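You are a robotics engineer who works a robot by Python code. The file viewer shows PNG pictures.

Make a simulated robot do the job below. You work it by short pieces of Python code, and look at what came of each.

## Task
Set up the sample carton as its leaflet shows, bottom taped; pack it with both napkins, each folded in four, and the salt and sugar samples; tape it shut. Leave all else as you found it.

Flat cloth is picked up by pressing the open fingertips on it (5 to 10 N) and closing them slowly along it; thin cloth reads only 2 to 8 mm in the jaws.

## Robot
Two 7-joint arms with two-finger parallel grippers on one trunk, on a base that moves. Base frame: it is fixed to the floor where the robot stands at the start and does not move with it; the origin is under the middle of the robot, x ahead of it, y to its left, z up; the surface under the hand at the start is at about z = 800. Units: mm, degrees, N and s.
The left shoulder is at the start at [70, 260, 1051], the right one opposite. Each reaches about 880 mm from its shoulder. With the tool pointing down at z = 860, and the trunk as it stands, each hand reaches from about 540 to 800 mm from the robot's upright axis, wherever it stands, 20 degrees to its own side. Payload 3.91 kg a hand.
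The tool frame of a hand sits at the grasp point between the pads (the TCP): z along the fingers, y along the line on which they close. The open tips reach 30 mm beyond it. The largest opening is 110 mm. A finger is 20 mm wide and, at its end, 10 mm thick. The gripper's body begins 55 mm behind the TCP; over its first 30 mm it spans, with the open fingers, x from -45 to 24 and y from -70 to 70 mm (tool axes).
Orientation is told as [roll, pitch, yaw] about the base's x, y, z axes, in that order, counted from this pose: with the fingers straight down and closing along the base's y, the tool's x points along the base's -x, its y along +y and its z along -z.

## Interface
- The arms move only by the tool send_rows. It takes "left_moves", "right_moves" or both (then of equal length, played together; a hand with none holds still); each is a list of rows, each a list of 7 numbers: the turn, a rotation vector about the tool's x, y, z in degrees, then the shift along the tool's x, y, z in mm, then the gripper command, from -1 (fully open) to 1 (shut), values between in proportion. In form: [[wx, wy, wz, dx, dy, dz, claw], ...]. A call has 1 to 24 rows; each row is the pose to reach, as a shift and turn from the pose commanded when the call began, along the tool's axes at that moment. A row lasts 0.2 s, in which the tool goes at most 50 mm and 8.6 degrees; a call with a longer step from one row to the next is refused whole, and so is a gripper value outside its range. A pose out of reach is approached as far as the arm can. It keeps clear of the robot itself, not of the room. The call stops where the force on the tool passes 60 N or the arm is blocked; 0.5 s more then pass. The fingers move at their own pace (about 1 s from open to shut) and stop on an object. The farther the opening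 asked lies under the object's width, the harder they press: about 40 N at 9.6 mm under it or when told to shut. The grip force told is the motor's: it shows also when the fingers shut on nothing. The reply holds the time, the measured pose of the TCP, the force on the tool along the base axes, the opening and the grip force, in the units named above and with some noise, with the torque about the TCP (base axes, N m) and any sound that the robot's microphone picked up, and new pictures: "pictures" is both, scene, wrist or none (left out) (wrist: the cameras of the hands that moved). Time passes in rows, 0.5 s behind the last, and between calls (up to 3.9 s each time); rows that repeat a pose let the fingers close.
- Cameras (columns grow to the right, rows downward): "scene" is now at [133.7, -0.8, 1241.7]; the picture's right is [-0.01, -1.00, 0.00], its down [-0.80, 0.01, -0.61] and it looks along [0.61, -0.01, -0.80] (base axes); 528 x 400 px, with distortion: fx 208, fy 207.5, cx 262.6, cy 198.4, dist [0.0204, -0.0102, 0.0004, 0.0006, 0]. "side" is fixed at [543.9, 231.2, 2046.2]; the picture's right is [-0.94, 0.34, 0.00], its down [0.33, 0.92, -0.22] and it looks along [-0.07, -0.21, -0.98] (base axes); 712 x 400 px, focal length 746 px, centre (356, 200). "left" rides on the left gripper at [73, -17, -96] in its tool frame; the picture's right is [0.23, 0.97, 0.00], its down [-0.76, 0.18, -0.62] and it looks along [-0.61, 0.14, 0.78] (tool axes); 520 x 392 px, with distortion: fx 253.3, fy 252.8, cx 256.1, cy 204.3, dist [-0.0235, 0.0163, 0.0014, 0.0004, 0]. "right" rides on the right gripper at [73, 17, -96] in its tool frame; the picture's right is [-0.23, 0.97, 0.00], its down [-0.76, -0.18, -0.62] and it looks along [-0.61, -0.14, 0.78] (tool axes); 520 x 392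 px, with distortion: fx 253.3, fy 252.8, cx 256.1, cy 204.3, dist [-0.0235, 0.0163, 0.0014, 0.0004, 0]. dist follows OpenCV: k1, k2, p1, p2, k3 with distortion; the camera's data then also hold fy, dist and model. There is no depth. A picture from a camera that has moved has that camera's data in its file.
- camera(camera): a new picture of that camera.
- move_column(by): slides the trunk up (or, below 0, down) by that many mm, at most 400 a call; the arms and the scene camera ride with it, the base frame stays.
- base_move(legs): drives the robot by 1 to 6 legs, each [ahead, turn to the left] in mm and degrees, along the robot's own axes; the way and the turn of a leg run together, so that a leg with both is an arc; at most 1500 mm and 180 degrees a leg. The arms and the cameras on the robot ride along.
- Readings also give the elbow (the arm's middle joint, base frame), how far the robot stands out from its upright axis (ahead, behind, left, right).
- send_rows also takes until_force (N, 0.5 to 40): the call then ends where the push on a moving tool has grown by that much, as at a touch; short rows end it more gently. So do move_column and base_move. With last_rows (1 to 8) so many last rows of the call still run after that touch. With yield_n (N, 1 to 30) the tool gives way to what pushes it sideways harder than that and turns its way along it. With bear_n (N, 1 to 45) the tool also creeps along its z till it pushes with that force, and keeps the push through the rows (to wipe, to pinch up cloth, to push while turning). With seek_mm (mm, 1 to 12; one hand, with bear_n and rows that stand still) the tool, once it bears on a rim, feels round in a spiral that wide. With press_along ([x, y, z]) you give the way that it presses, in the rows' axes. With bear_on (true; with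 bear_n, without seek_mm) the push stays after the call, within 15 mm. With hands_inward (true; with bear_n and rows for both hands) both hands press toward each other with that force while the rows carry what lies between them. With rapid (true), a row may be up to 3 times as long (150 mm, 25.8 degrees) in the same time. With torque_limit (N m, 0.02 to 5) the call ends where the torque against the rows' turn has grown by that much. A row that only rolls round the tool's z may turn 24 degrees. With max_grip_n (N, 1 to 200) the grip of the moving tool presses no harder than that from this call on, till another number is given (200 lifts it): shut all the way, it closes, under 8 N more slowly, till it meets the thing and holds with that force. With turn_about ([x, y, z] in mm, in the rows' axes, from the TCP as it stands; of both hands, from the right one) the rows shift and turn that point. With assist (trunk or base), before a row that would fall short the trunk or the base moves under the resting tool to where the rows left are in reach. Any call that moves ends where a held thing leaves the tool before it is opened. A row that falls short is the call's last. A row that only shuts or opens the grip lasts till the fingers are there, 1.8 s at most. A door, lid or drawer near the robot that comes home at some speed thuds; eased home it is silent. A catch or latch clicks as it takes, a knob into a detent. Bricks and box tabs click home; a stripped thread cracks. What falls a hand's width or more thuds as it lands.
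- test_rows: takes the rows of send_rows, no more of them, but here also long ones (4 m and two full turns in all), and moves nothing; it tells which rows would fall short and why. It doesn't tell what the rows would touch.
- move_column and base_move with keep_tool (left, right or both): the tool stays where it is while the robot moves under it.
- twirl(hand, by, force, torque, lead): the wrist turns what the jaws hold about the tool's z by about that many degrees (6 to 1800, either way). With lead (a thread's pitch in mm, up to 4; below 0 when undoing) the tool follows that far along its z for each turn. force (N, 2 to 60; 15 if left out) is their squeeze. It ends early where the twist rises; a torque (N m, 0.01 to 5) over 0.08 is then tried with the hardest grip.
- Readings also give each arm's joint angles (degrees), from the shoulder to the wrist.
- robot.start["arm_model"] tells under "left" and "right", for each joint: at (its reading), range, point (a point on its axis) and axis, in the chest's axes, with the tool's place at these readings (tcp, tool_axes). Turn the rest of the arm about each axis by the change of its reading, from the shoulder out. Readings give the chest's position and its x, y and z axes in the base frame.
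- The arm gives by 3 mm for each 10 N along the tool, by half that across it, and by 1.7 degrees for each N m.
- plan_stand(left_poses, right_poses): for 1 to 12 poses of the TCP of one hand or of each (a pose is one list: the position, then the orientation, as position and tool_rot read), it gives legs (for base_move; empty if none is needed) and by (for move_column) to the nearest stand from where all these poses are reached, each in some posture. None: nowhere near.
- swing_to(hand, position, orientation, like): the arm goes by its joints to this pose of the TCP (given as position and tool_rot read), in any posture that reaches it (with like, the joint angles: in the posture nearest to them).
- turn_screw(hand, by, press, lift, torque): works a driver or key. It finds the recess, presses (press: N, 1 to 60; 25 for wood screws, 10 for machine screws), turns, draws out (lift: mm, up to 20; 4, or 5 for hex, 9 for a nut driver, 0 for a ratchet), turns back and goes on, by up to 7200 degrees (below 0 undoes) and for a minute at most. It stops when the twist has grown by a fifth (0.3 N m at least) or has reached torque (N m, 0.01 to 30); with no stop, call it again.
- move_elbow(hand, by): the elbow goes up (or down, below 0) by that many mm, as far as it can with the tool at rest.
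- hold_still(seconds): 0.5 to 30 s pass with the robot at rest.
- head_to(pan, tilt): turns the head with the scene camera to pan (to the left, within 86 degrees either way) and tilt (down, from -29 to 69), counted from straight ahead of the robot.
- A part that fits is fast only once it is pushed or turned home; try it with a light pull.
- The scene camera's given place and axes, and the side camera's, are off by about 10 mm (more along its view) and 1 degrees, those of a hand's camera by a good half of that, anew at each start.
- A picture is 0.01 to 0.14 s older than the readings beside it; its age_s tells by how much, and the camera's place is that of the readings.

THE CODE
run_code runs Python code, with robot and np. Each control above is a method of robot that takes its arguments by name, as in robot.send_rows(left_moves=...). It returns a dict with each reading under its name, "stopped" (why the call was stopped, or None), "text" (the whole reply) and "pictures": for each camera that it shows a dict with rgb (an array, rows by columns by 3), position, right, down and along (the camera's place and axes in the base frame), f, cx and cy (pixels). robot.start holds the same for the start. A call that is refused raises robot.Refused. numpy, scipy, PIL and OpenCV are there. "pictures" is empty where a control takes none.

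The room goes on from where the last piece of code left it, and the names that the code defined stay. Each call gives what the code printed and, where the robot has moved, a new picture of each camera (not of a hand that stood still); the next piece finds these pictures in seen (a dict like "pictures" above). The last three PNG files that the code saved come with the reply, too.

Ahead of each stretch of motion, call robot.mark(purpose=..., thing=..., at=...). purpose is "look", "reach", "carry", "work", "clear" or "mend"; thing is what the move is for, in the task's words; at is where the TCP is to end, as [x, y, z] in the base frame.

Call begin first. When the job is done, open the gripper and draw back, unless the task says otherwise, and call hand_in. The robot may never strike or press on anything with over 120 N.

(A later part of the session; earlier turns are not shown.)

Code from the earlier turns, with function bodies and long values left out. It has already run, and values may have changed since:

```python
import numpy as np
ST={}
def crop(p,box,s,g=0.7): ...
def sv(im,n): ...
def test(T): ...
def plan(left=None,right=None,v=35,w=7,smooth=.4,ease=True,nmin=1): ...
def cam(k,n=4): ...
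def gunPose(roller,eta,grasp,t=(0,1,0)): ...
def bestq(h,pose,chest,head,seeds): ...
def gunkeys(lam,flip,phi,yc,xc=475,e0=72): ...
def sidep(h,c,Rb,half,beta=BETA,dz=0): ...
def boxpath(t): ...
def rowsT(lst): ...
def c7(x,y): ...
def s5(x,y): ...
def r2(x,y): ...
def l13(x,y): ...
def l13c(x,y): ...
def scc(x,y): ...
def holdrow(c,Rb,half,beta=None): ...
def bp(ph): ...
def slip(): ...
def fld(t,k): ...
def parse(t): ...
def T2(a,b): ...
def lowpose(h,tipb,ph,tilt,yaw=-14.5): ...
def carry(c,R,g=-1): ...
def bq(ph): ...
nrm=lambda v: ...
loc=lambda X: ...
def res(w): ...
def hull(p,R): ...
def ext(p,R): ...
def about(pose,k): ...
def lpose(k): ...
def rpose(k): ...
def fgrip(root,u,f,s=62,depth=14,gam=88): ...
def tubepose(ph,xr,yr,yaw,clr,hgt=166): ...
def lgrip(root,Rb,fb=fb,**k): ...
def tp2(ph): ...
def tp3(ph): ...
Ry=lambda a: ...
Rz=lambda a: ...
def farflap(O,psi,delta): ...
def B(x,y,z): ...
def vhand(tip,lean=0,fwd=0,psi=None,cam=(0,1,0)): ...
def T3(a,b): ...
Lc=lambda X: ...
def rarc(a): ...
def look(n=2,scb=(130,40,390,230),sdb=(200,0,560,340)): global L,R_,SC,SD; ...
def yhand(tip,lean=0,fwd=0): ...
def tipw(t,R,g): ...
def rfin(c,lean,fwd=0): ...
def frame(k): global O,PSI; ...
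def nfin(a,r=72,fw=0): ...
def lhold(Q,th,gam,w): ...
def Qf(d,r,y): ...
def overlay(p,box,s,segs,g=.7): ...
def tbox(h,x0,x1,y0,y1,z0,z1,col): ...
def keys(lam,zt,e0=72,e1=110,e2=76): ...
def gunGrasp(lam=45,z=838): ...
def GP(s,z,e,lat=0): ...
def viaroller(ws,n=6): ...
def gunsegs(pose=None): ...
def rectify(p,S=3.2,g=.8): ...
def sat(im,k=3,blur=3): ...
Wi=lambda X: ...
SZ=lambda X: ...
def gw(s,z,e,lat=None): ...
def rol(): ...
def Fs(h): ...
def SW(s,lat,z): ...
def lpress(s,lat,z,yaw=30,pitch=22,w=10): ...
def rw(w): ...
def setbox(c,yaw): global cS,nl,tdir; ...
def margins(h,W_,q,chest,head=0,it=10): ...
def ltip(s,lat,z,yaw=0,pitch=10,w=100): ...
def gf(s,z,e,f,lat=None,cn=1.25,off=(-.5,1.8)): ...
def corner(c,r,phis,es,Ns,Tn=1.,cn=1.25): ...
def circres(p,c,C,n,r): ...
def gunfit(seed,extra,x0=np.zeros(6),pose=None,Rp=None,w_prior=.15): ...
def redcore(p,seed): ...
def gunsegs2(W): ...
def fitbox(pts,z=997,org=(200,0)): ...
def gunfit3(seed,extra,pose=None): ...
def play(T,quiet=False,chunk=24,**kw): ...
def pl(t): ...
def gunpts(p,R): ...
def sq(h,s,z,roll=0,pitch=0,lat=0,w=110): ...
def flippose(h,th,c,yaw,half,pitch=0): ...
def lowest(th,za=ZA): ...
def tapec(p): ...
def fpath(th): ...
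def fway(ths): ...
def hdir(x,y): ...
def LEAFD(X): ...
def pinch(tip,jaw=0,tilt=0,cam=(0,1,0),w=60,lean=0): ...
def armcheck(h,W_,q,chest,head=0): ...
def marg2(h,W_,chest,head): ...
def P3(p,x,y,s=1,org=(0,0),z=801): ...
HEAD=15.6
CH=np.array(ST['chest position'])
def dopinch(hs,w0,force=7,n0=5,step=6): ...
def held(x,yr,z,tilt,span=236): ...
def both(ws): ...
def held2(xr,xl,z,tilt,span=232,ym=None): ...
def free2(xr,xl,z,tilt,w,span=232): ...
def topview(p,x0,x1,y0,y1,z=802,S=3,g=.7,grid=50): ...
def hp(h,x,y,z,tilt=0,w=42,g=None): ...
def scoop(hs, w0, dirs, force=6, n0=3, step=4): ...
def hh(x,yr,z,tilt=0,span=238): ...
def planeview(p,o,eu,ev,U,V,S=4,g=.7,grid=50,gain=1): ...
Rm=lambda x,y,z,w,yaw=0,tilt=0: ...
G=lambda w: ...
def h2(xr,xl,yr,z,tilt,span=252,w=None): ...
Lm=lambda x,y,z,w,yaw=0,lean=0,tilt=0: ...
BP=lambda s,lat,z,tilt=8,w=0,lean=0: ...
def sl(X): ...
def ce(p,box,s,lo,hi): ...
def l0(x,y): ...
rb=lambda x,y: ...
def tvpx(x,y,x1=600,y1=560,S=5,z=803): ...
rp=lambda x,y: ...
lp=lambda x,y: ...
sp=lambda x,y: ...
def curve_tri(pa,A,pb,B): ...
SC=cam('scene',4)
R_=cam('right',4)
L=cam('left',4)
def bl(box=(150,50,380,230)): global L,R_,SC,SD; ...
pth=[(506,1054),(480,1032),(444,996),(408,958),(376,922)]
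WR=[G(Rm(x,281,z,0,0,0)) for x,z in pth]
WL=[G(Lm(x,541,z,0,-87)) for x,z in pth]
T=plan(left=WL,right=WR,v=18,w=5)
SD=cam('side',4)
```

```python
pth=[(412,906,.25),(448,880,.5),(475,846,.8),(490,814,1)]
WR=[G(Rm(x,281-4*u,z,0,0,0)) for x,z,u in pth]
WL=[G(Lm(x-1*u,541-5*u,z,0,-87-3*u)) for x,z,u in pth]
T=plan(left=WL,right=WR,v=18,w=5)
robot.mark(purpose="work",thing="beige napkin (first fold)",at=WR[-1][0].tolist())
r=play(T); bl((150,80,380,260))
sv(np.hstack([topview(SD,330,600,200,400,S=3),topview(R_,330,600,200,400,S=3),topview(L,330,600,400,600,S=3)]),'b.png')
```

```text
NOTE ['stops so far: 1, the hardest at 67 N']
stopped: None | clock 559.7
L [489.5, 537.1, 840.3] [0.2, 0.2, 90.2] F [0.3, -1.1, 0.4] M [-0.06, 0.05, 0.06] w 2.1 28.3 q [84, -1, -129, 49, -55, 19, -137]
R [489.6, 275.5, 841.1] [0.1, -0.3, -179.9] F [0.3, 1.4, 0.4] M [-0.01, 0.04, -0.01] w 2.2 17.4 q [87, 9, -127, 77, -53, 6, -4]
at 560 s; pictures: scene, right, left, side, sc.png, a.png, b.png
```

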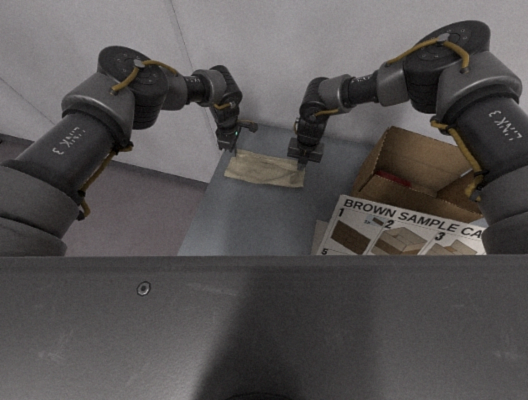

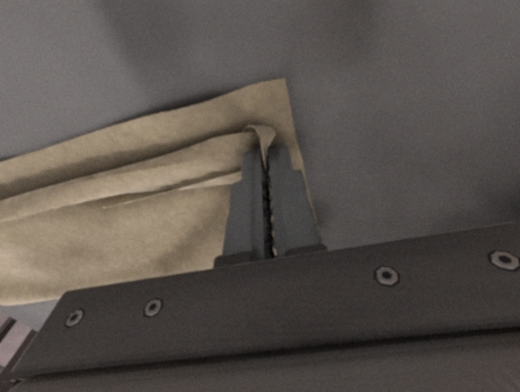

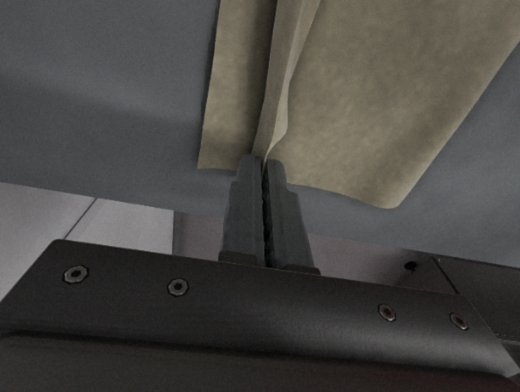

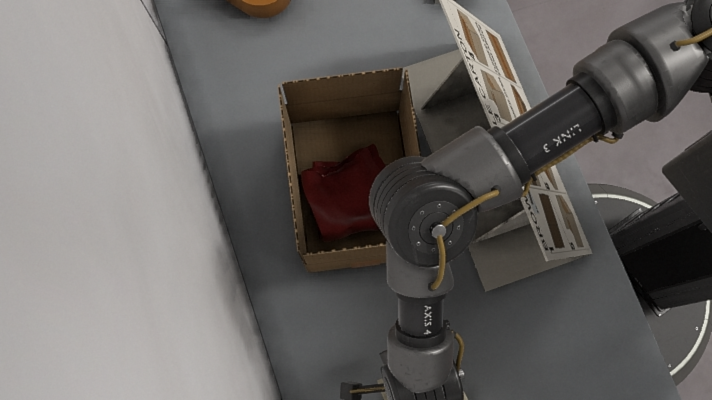

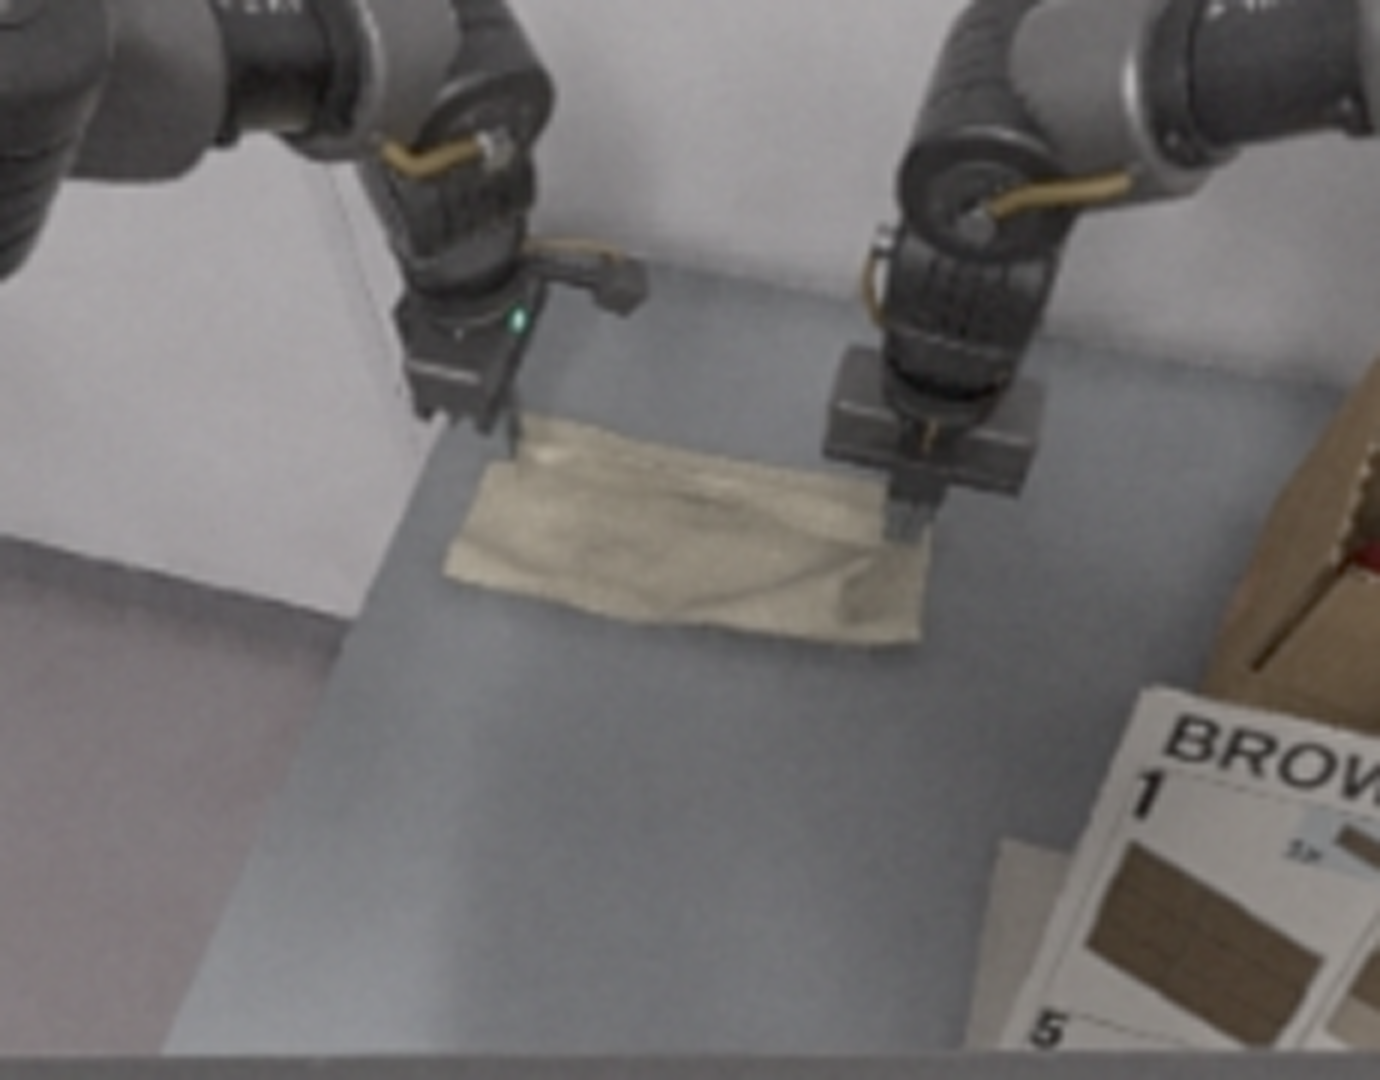

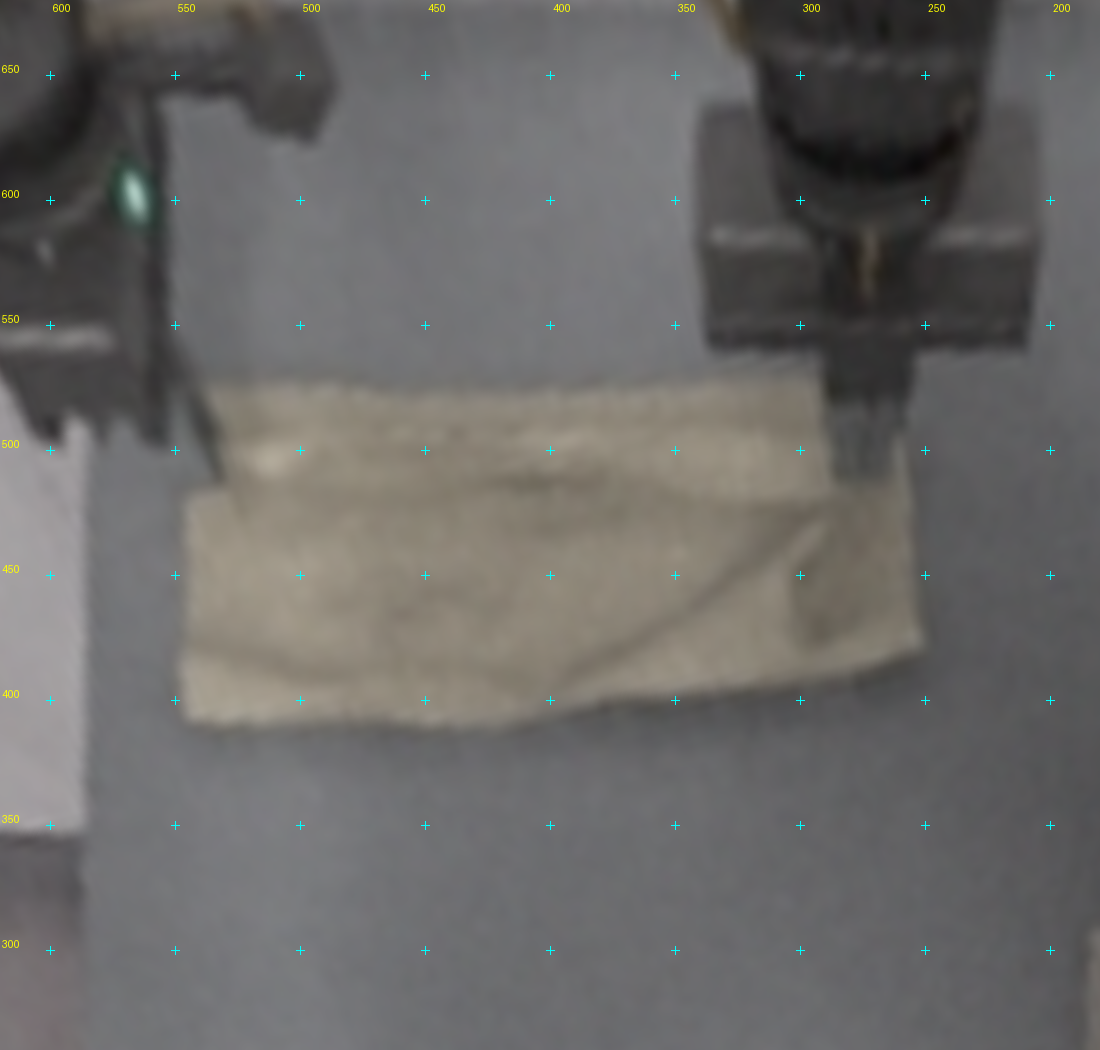

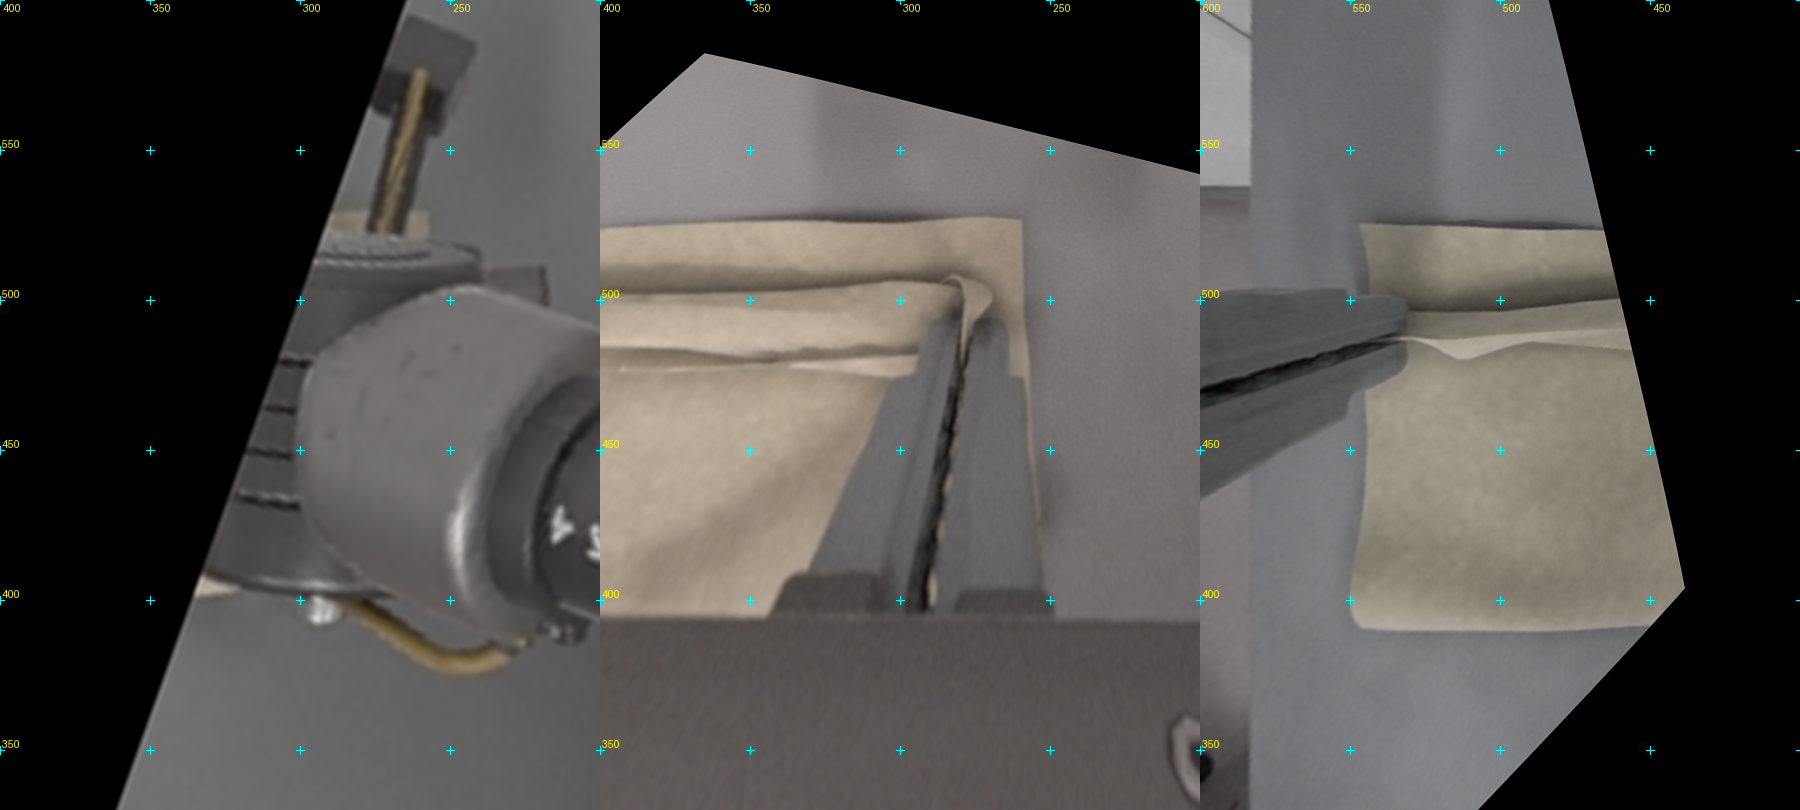

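```python
WR=[Rm(486,277,812,12),Rm(484,270,812,30),Rm(484,258,816,34),Rm(480,248,850,40),Rm(470,230,900,46)]
WL=[Lm(489,536,809,12,-90),Lm(489,536,808,26,-90),Lm(489,536,809,40,-90),Lm(487,536,845,46,-80),Lm(478,537,880,50,-55)]
T={'left':[WL[0],WL[0],WL[1],WL[2],WL[2]],'right':[WR[0],WR[0],WR[1],WR[2],WR[2]]}
robot.mark(purpose="clear",thing="beige napkin",at=WR[-1][0].tolist())
r=play(T,quiet=True)
T=plan(left=WL[3:],right=WR[3:],v=22,w=7)
r=play(T); bl((150,80,380,260))
sv(np.hstack([topview(SD,330,600,200,400,S=3),topview(R_,330,600,200,400,S=3),topview(L,330,600,400,600,S=3)]),'b.png')
```

```text
NOTE ['stops so far: 1, the hardest at 67 N']
NOTE ['stops so far: 1, the hardest at 67 N']
stopped: None | clock 563.5
L [478.6, 538.2, 906.3] [0.3, 0.0, 124.7] F [0.7, 0.2, 0.0] M [-0.03, 0.08, 0.02] w 49.0 0.0 q [88, 5, -115, 60, -67, 11, -103]
R [469.6, 229.7, 927.2] [0.0, -0.1, 179.9] F [0.4, 0.2, 0.5] M [-0.03, 0.05, -0.01] w 44.2 0.1 q [98, 19, -124, 97, -58, 4, 3]
at 564 s; pictures: scene, right, left, side, sc.png, a.png, b.png
```

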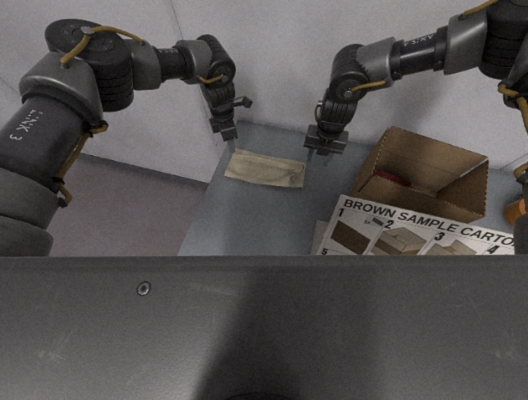

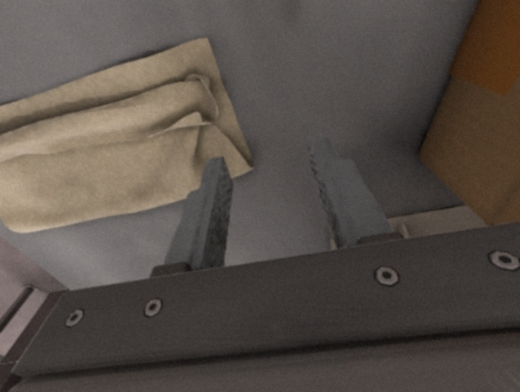

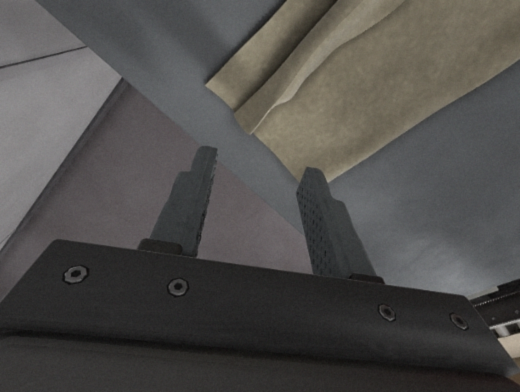

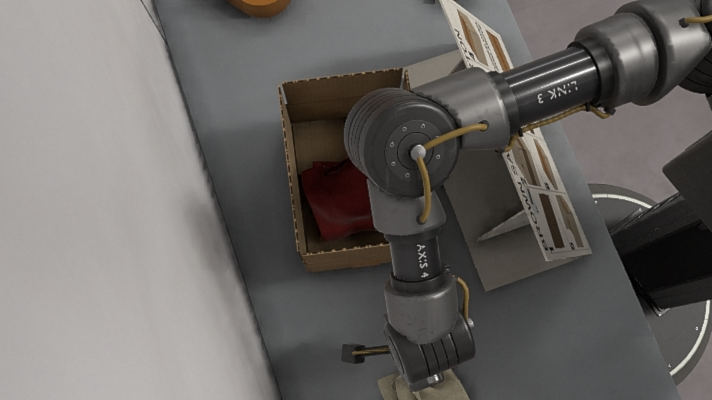

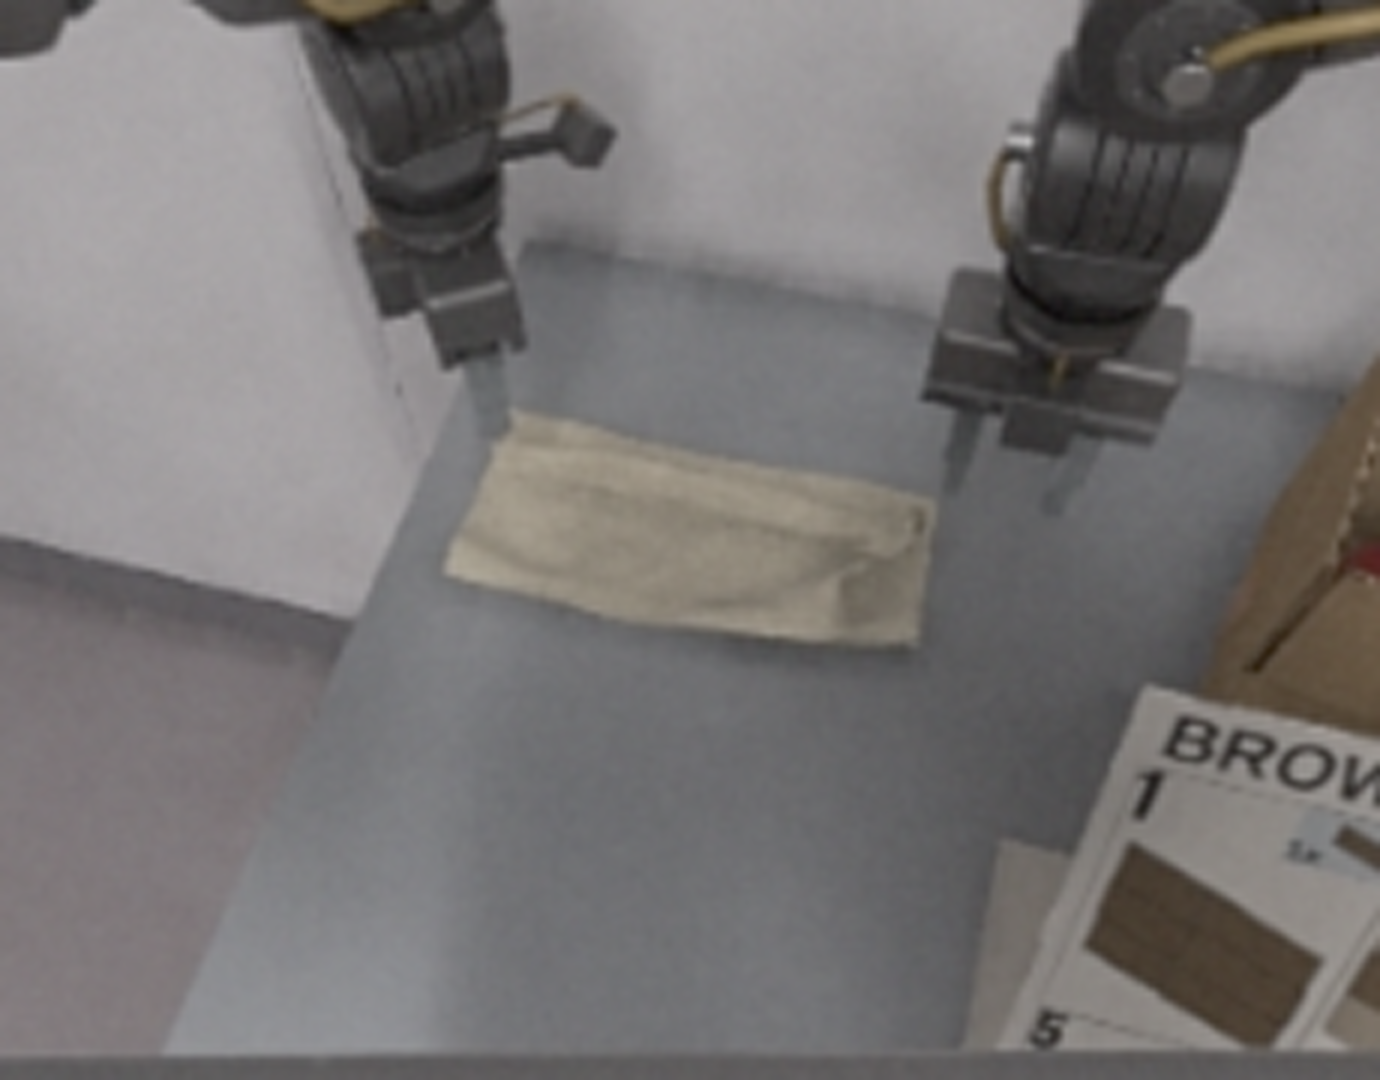

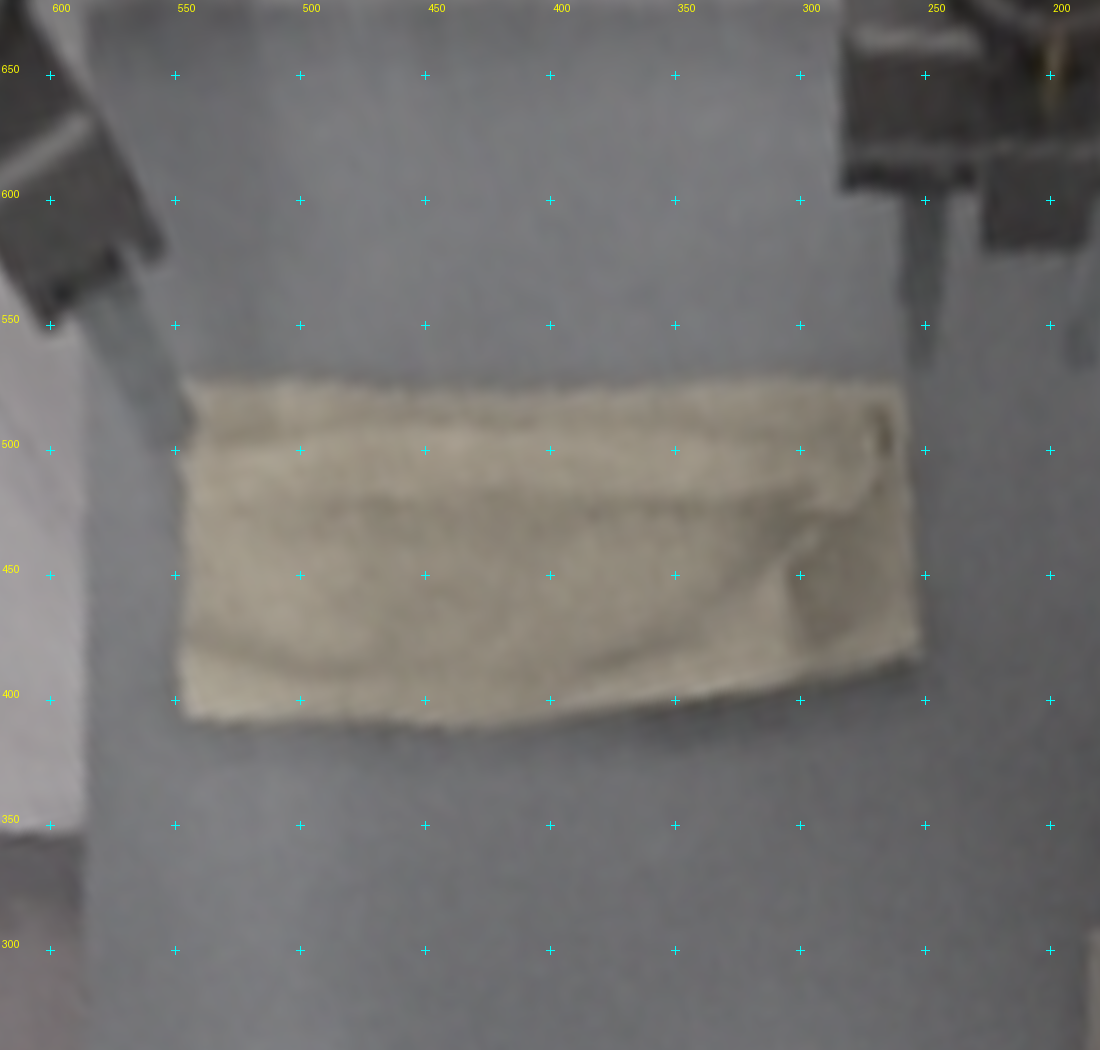

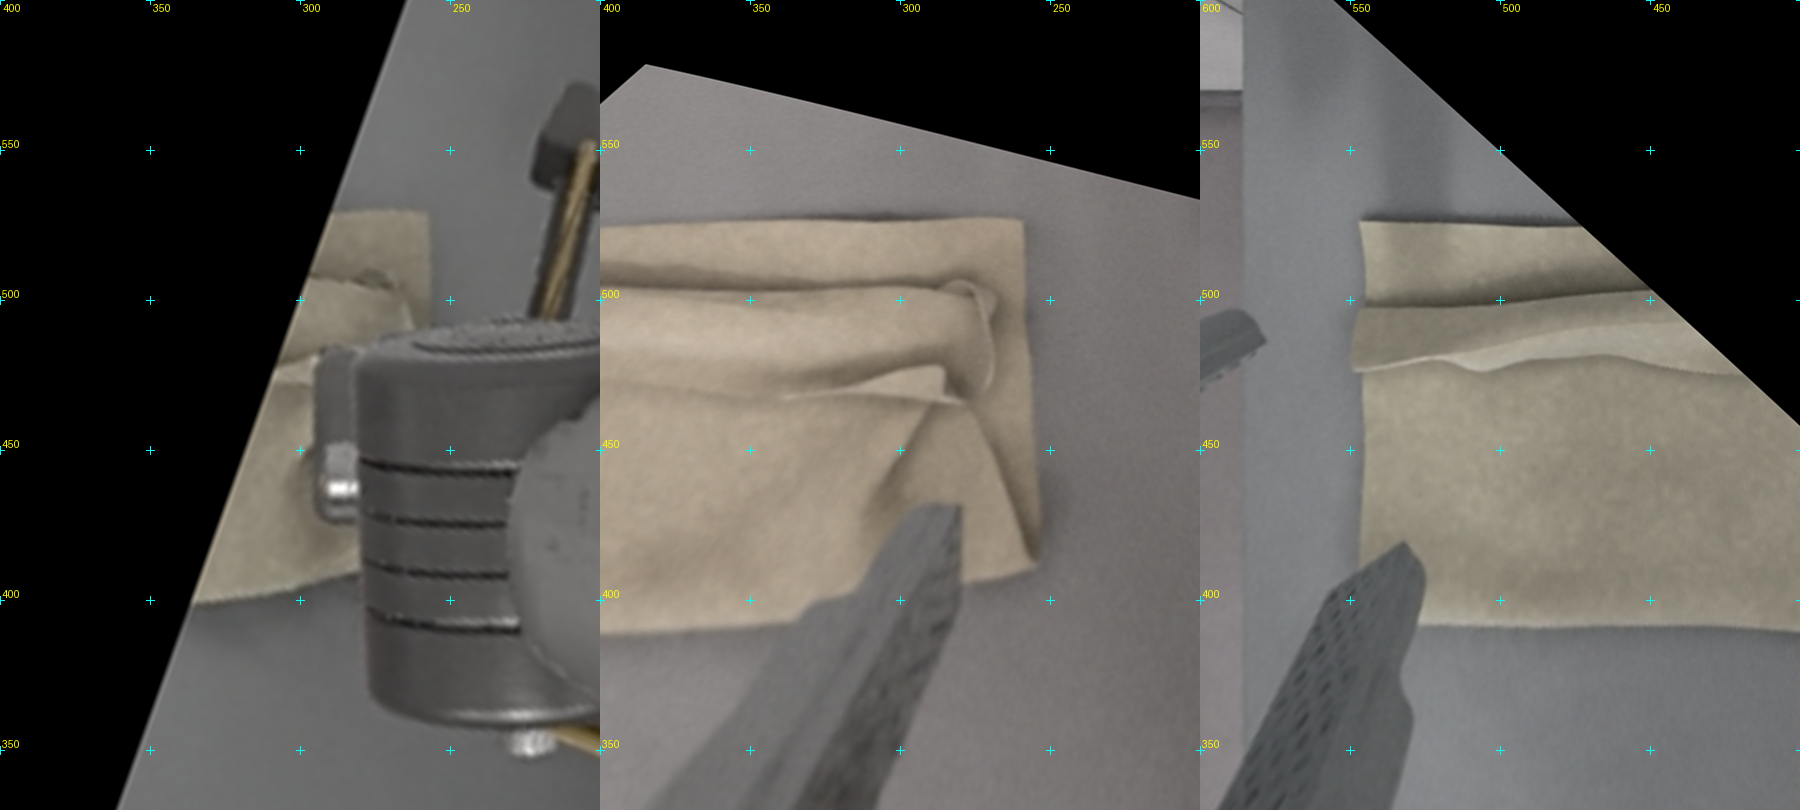

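```python
R_=cam('right',6);L=cam('left',6)
sv(crop(R_,(60,20,280,200),7),'r.png'); sv(crop(L,(190,0,420,190),7),'l.png')
print(R_['position'],L['position'])
```

```text
[ 538.6  220.  1019.4] [ 536.9  490.3 1000.4]
at 564 s; pictures: r.png, l.png
```

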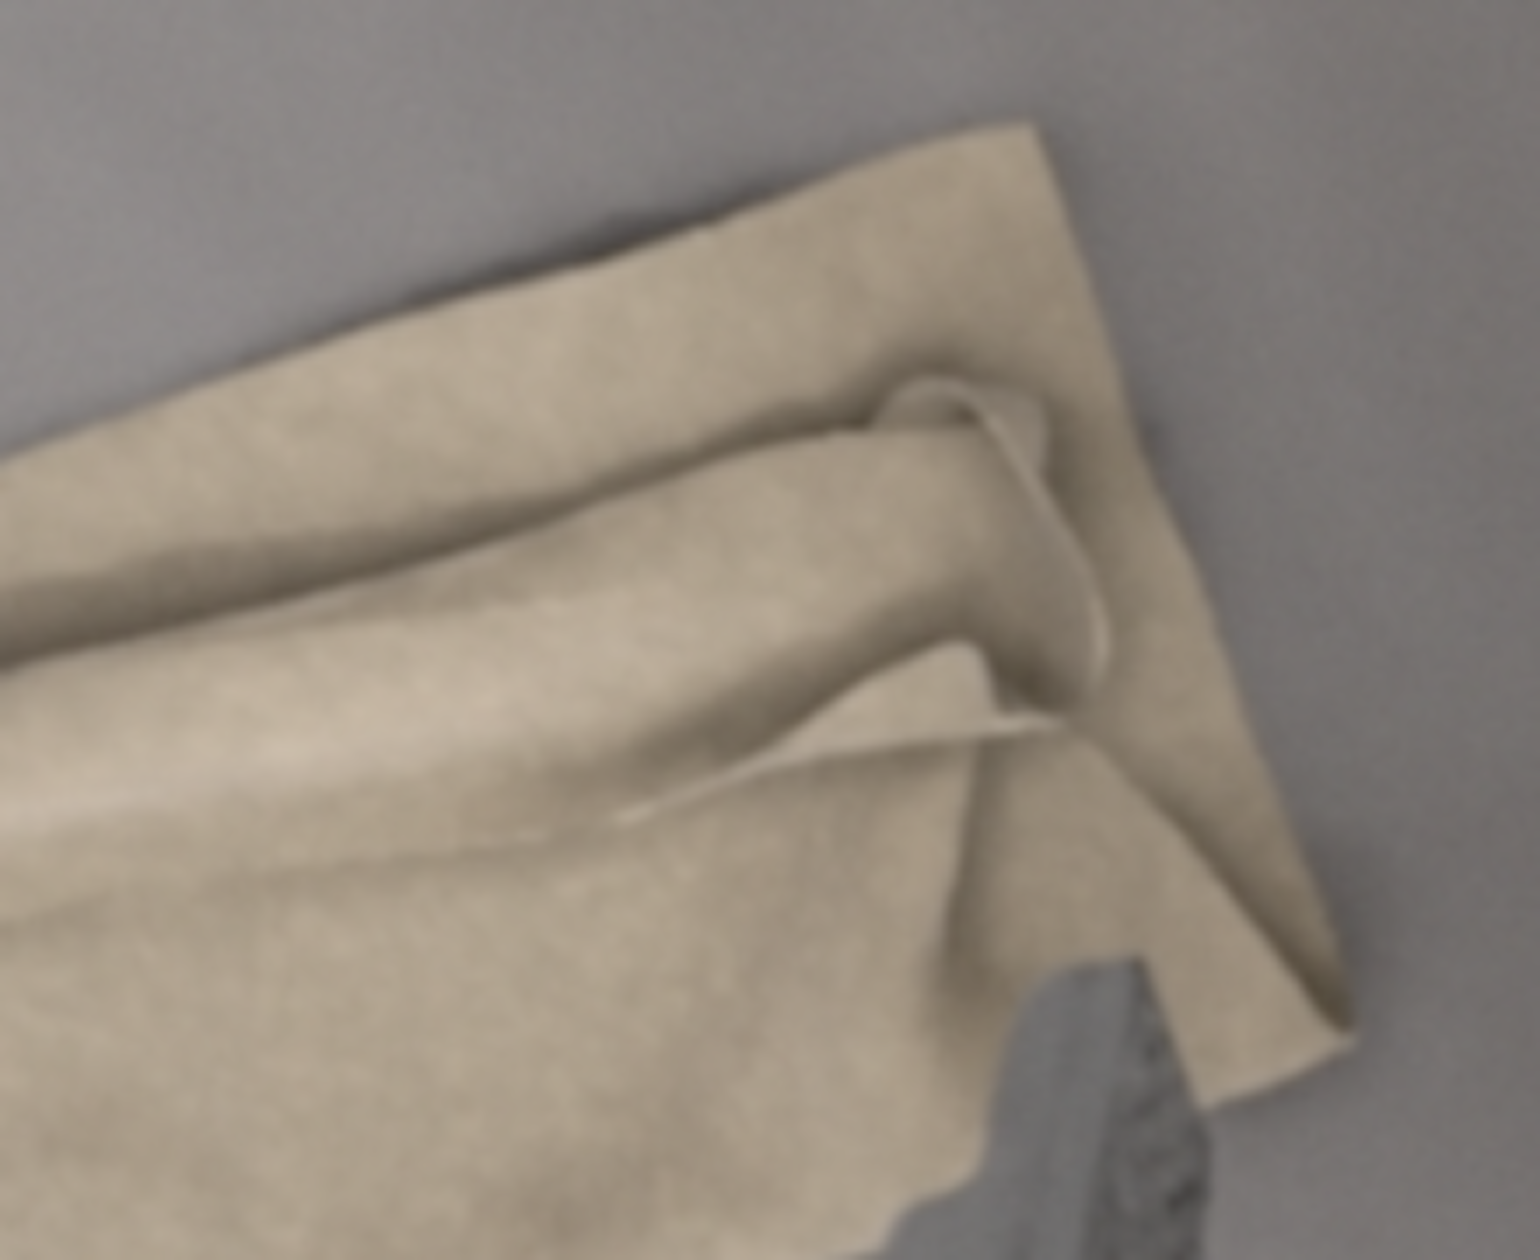

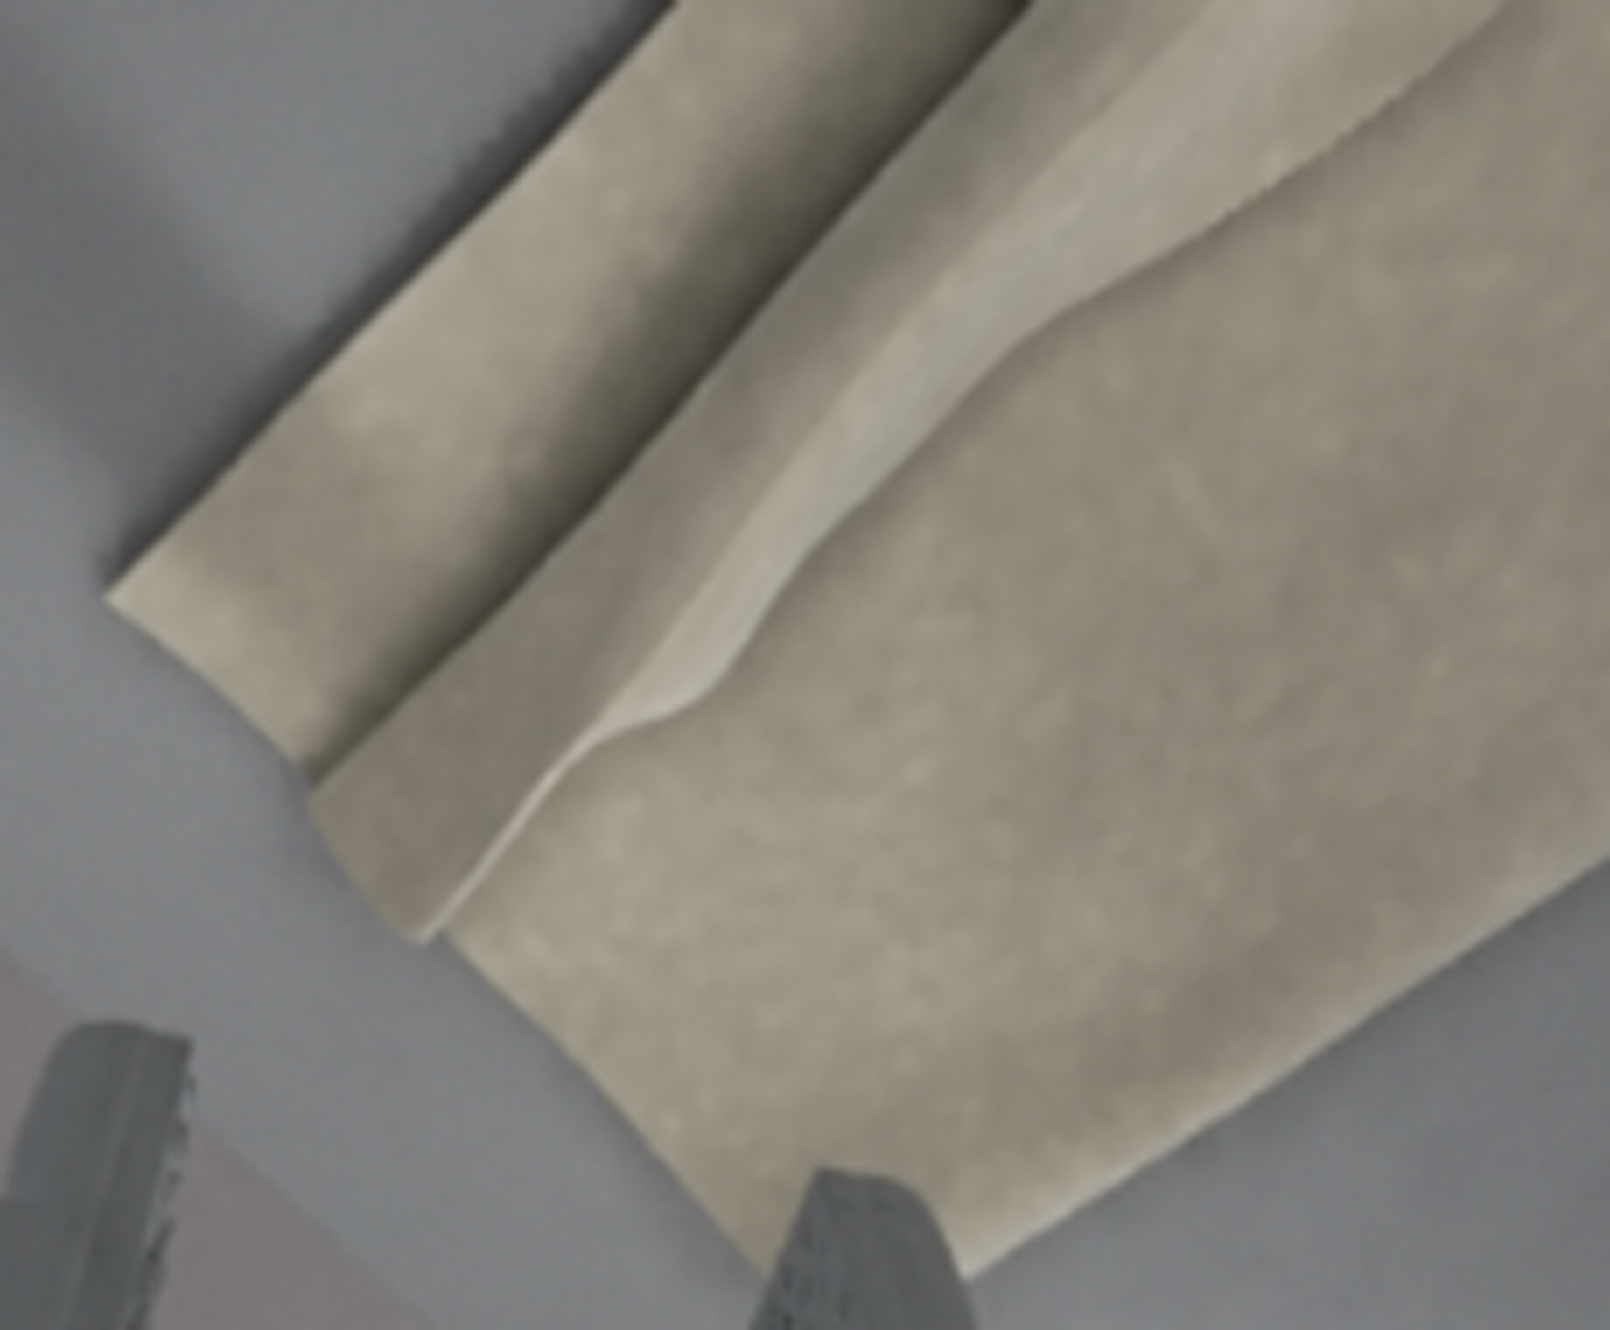

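```python
WR=[Rm(473,290,880,36,-45),Rm(475,322,845,31,-85),Rm(475,325,822,31,-90)]
WL=[Lm(475,528,862,40,-70),Lm(473,520,840,31,-88),Lm(472,519,822,31,-90)]
qR=np.array(ST['right_joint angles']);qL=np.array(ST['left_joint angles'])
armcheck('right',WR,qR,CH,HEAD); armcheck('left',WL,qL,CH,HEAD)
T=plan(left=WL,right=WR,v=25,w=8)
r=test(T)
if 'every row' in r['text']:
    robot.mark(purpose="mend",thing="beige napkin (pleat in top hem)",at=WR[-1][0].tolist())
    r=play(T); bl((150,80,380,260))
    sv(np.hstack([topview(R_,370,560,230,430,S=4),topview(L,370,560,400,600,S=4)]),'b.png')
```

```text
r [473. 290. 910.] err 0 marg 20 [92, 11, -117, 86, -64, 4, 45] el [ 432.   82. 1278.] leaf 219 xmax 473
  r [475. 322. 875.] err 0 marg 21 [87, 6, -116, 76, -63, 3, 82] el [ 423.  117. 1244.] leaf 200 xmax 475
  r [475. 325. 852.] err 0 marg 20 [83, 5, -115, 72, -64, 1, 84] el [ 419.  121. 1221.] leaf 184 xmax 475
  l [475. 528. 892.] err 0 marg 20 [88, 4, -118, 62, -64, 12, -115] el [ 281.  629. 1253.] leaf 398 xmax 475
  l [473. 520. 870.] err 0 marg 22 [86, 3, -120, 60, -62, 11, -133] el [ 282.  619. 1238.] leaf 387 xmax 473
  l [472. 519. 852.] err 0 marg 22 [84, 2, -119, 57, -62, 10, -136] el [ 281.  615. 1222.] leaf 384 xmax 472
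TEST 14 rows: every row is in reach
NOTE ['stops so far: 1, the hardest at 67 N']
stopped: None | clock 567.0
L [472.4, 520.5, 848.6] [0.3, 0.2, 89.8] F [0.7, 0.8, 0.2] M [-0.1, 0.07, 0.04] w 30.1 0.0 q [85, 1, -126, 57, -56, 14, -133]
R [474.5, 324.6, 848.9] [0.1, 0.1, 89.8] F [0.3, 0.5, 0.4] M [-0.06, 0.05, 0.0] w 31.2 0.0 q [80, 6, -110, 70, -67, -2, 81]
at 567 s; pictures: scene, right, left, side, sc.png, a.png, b.png
```

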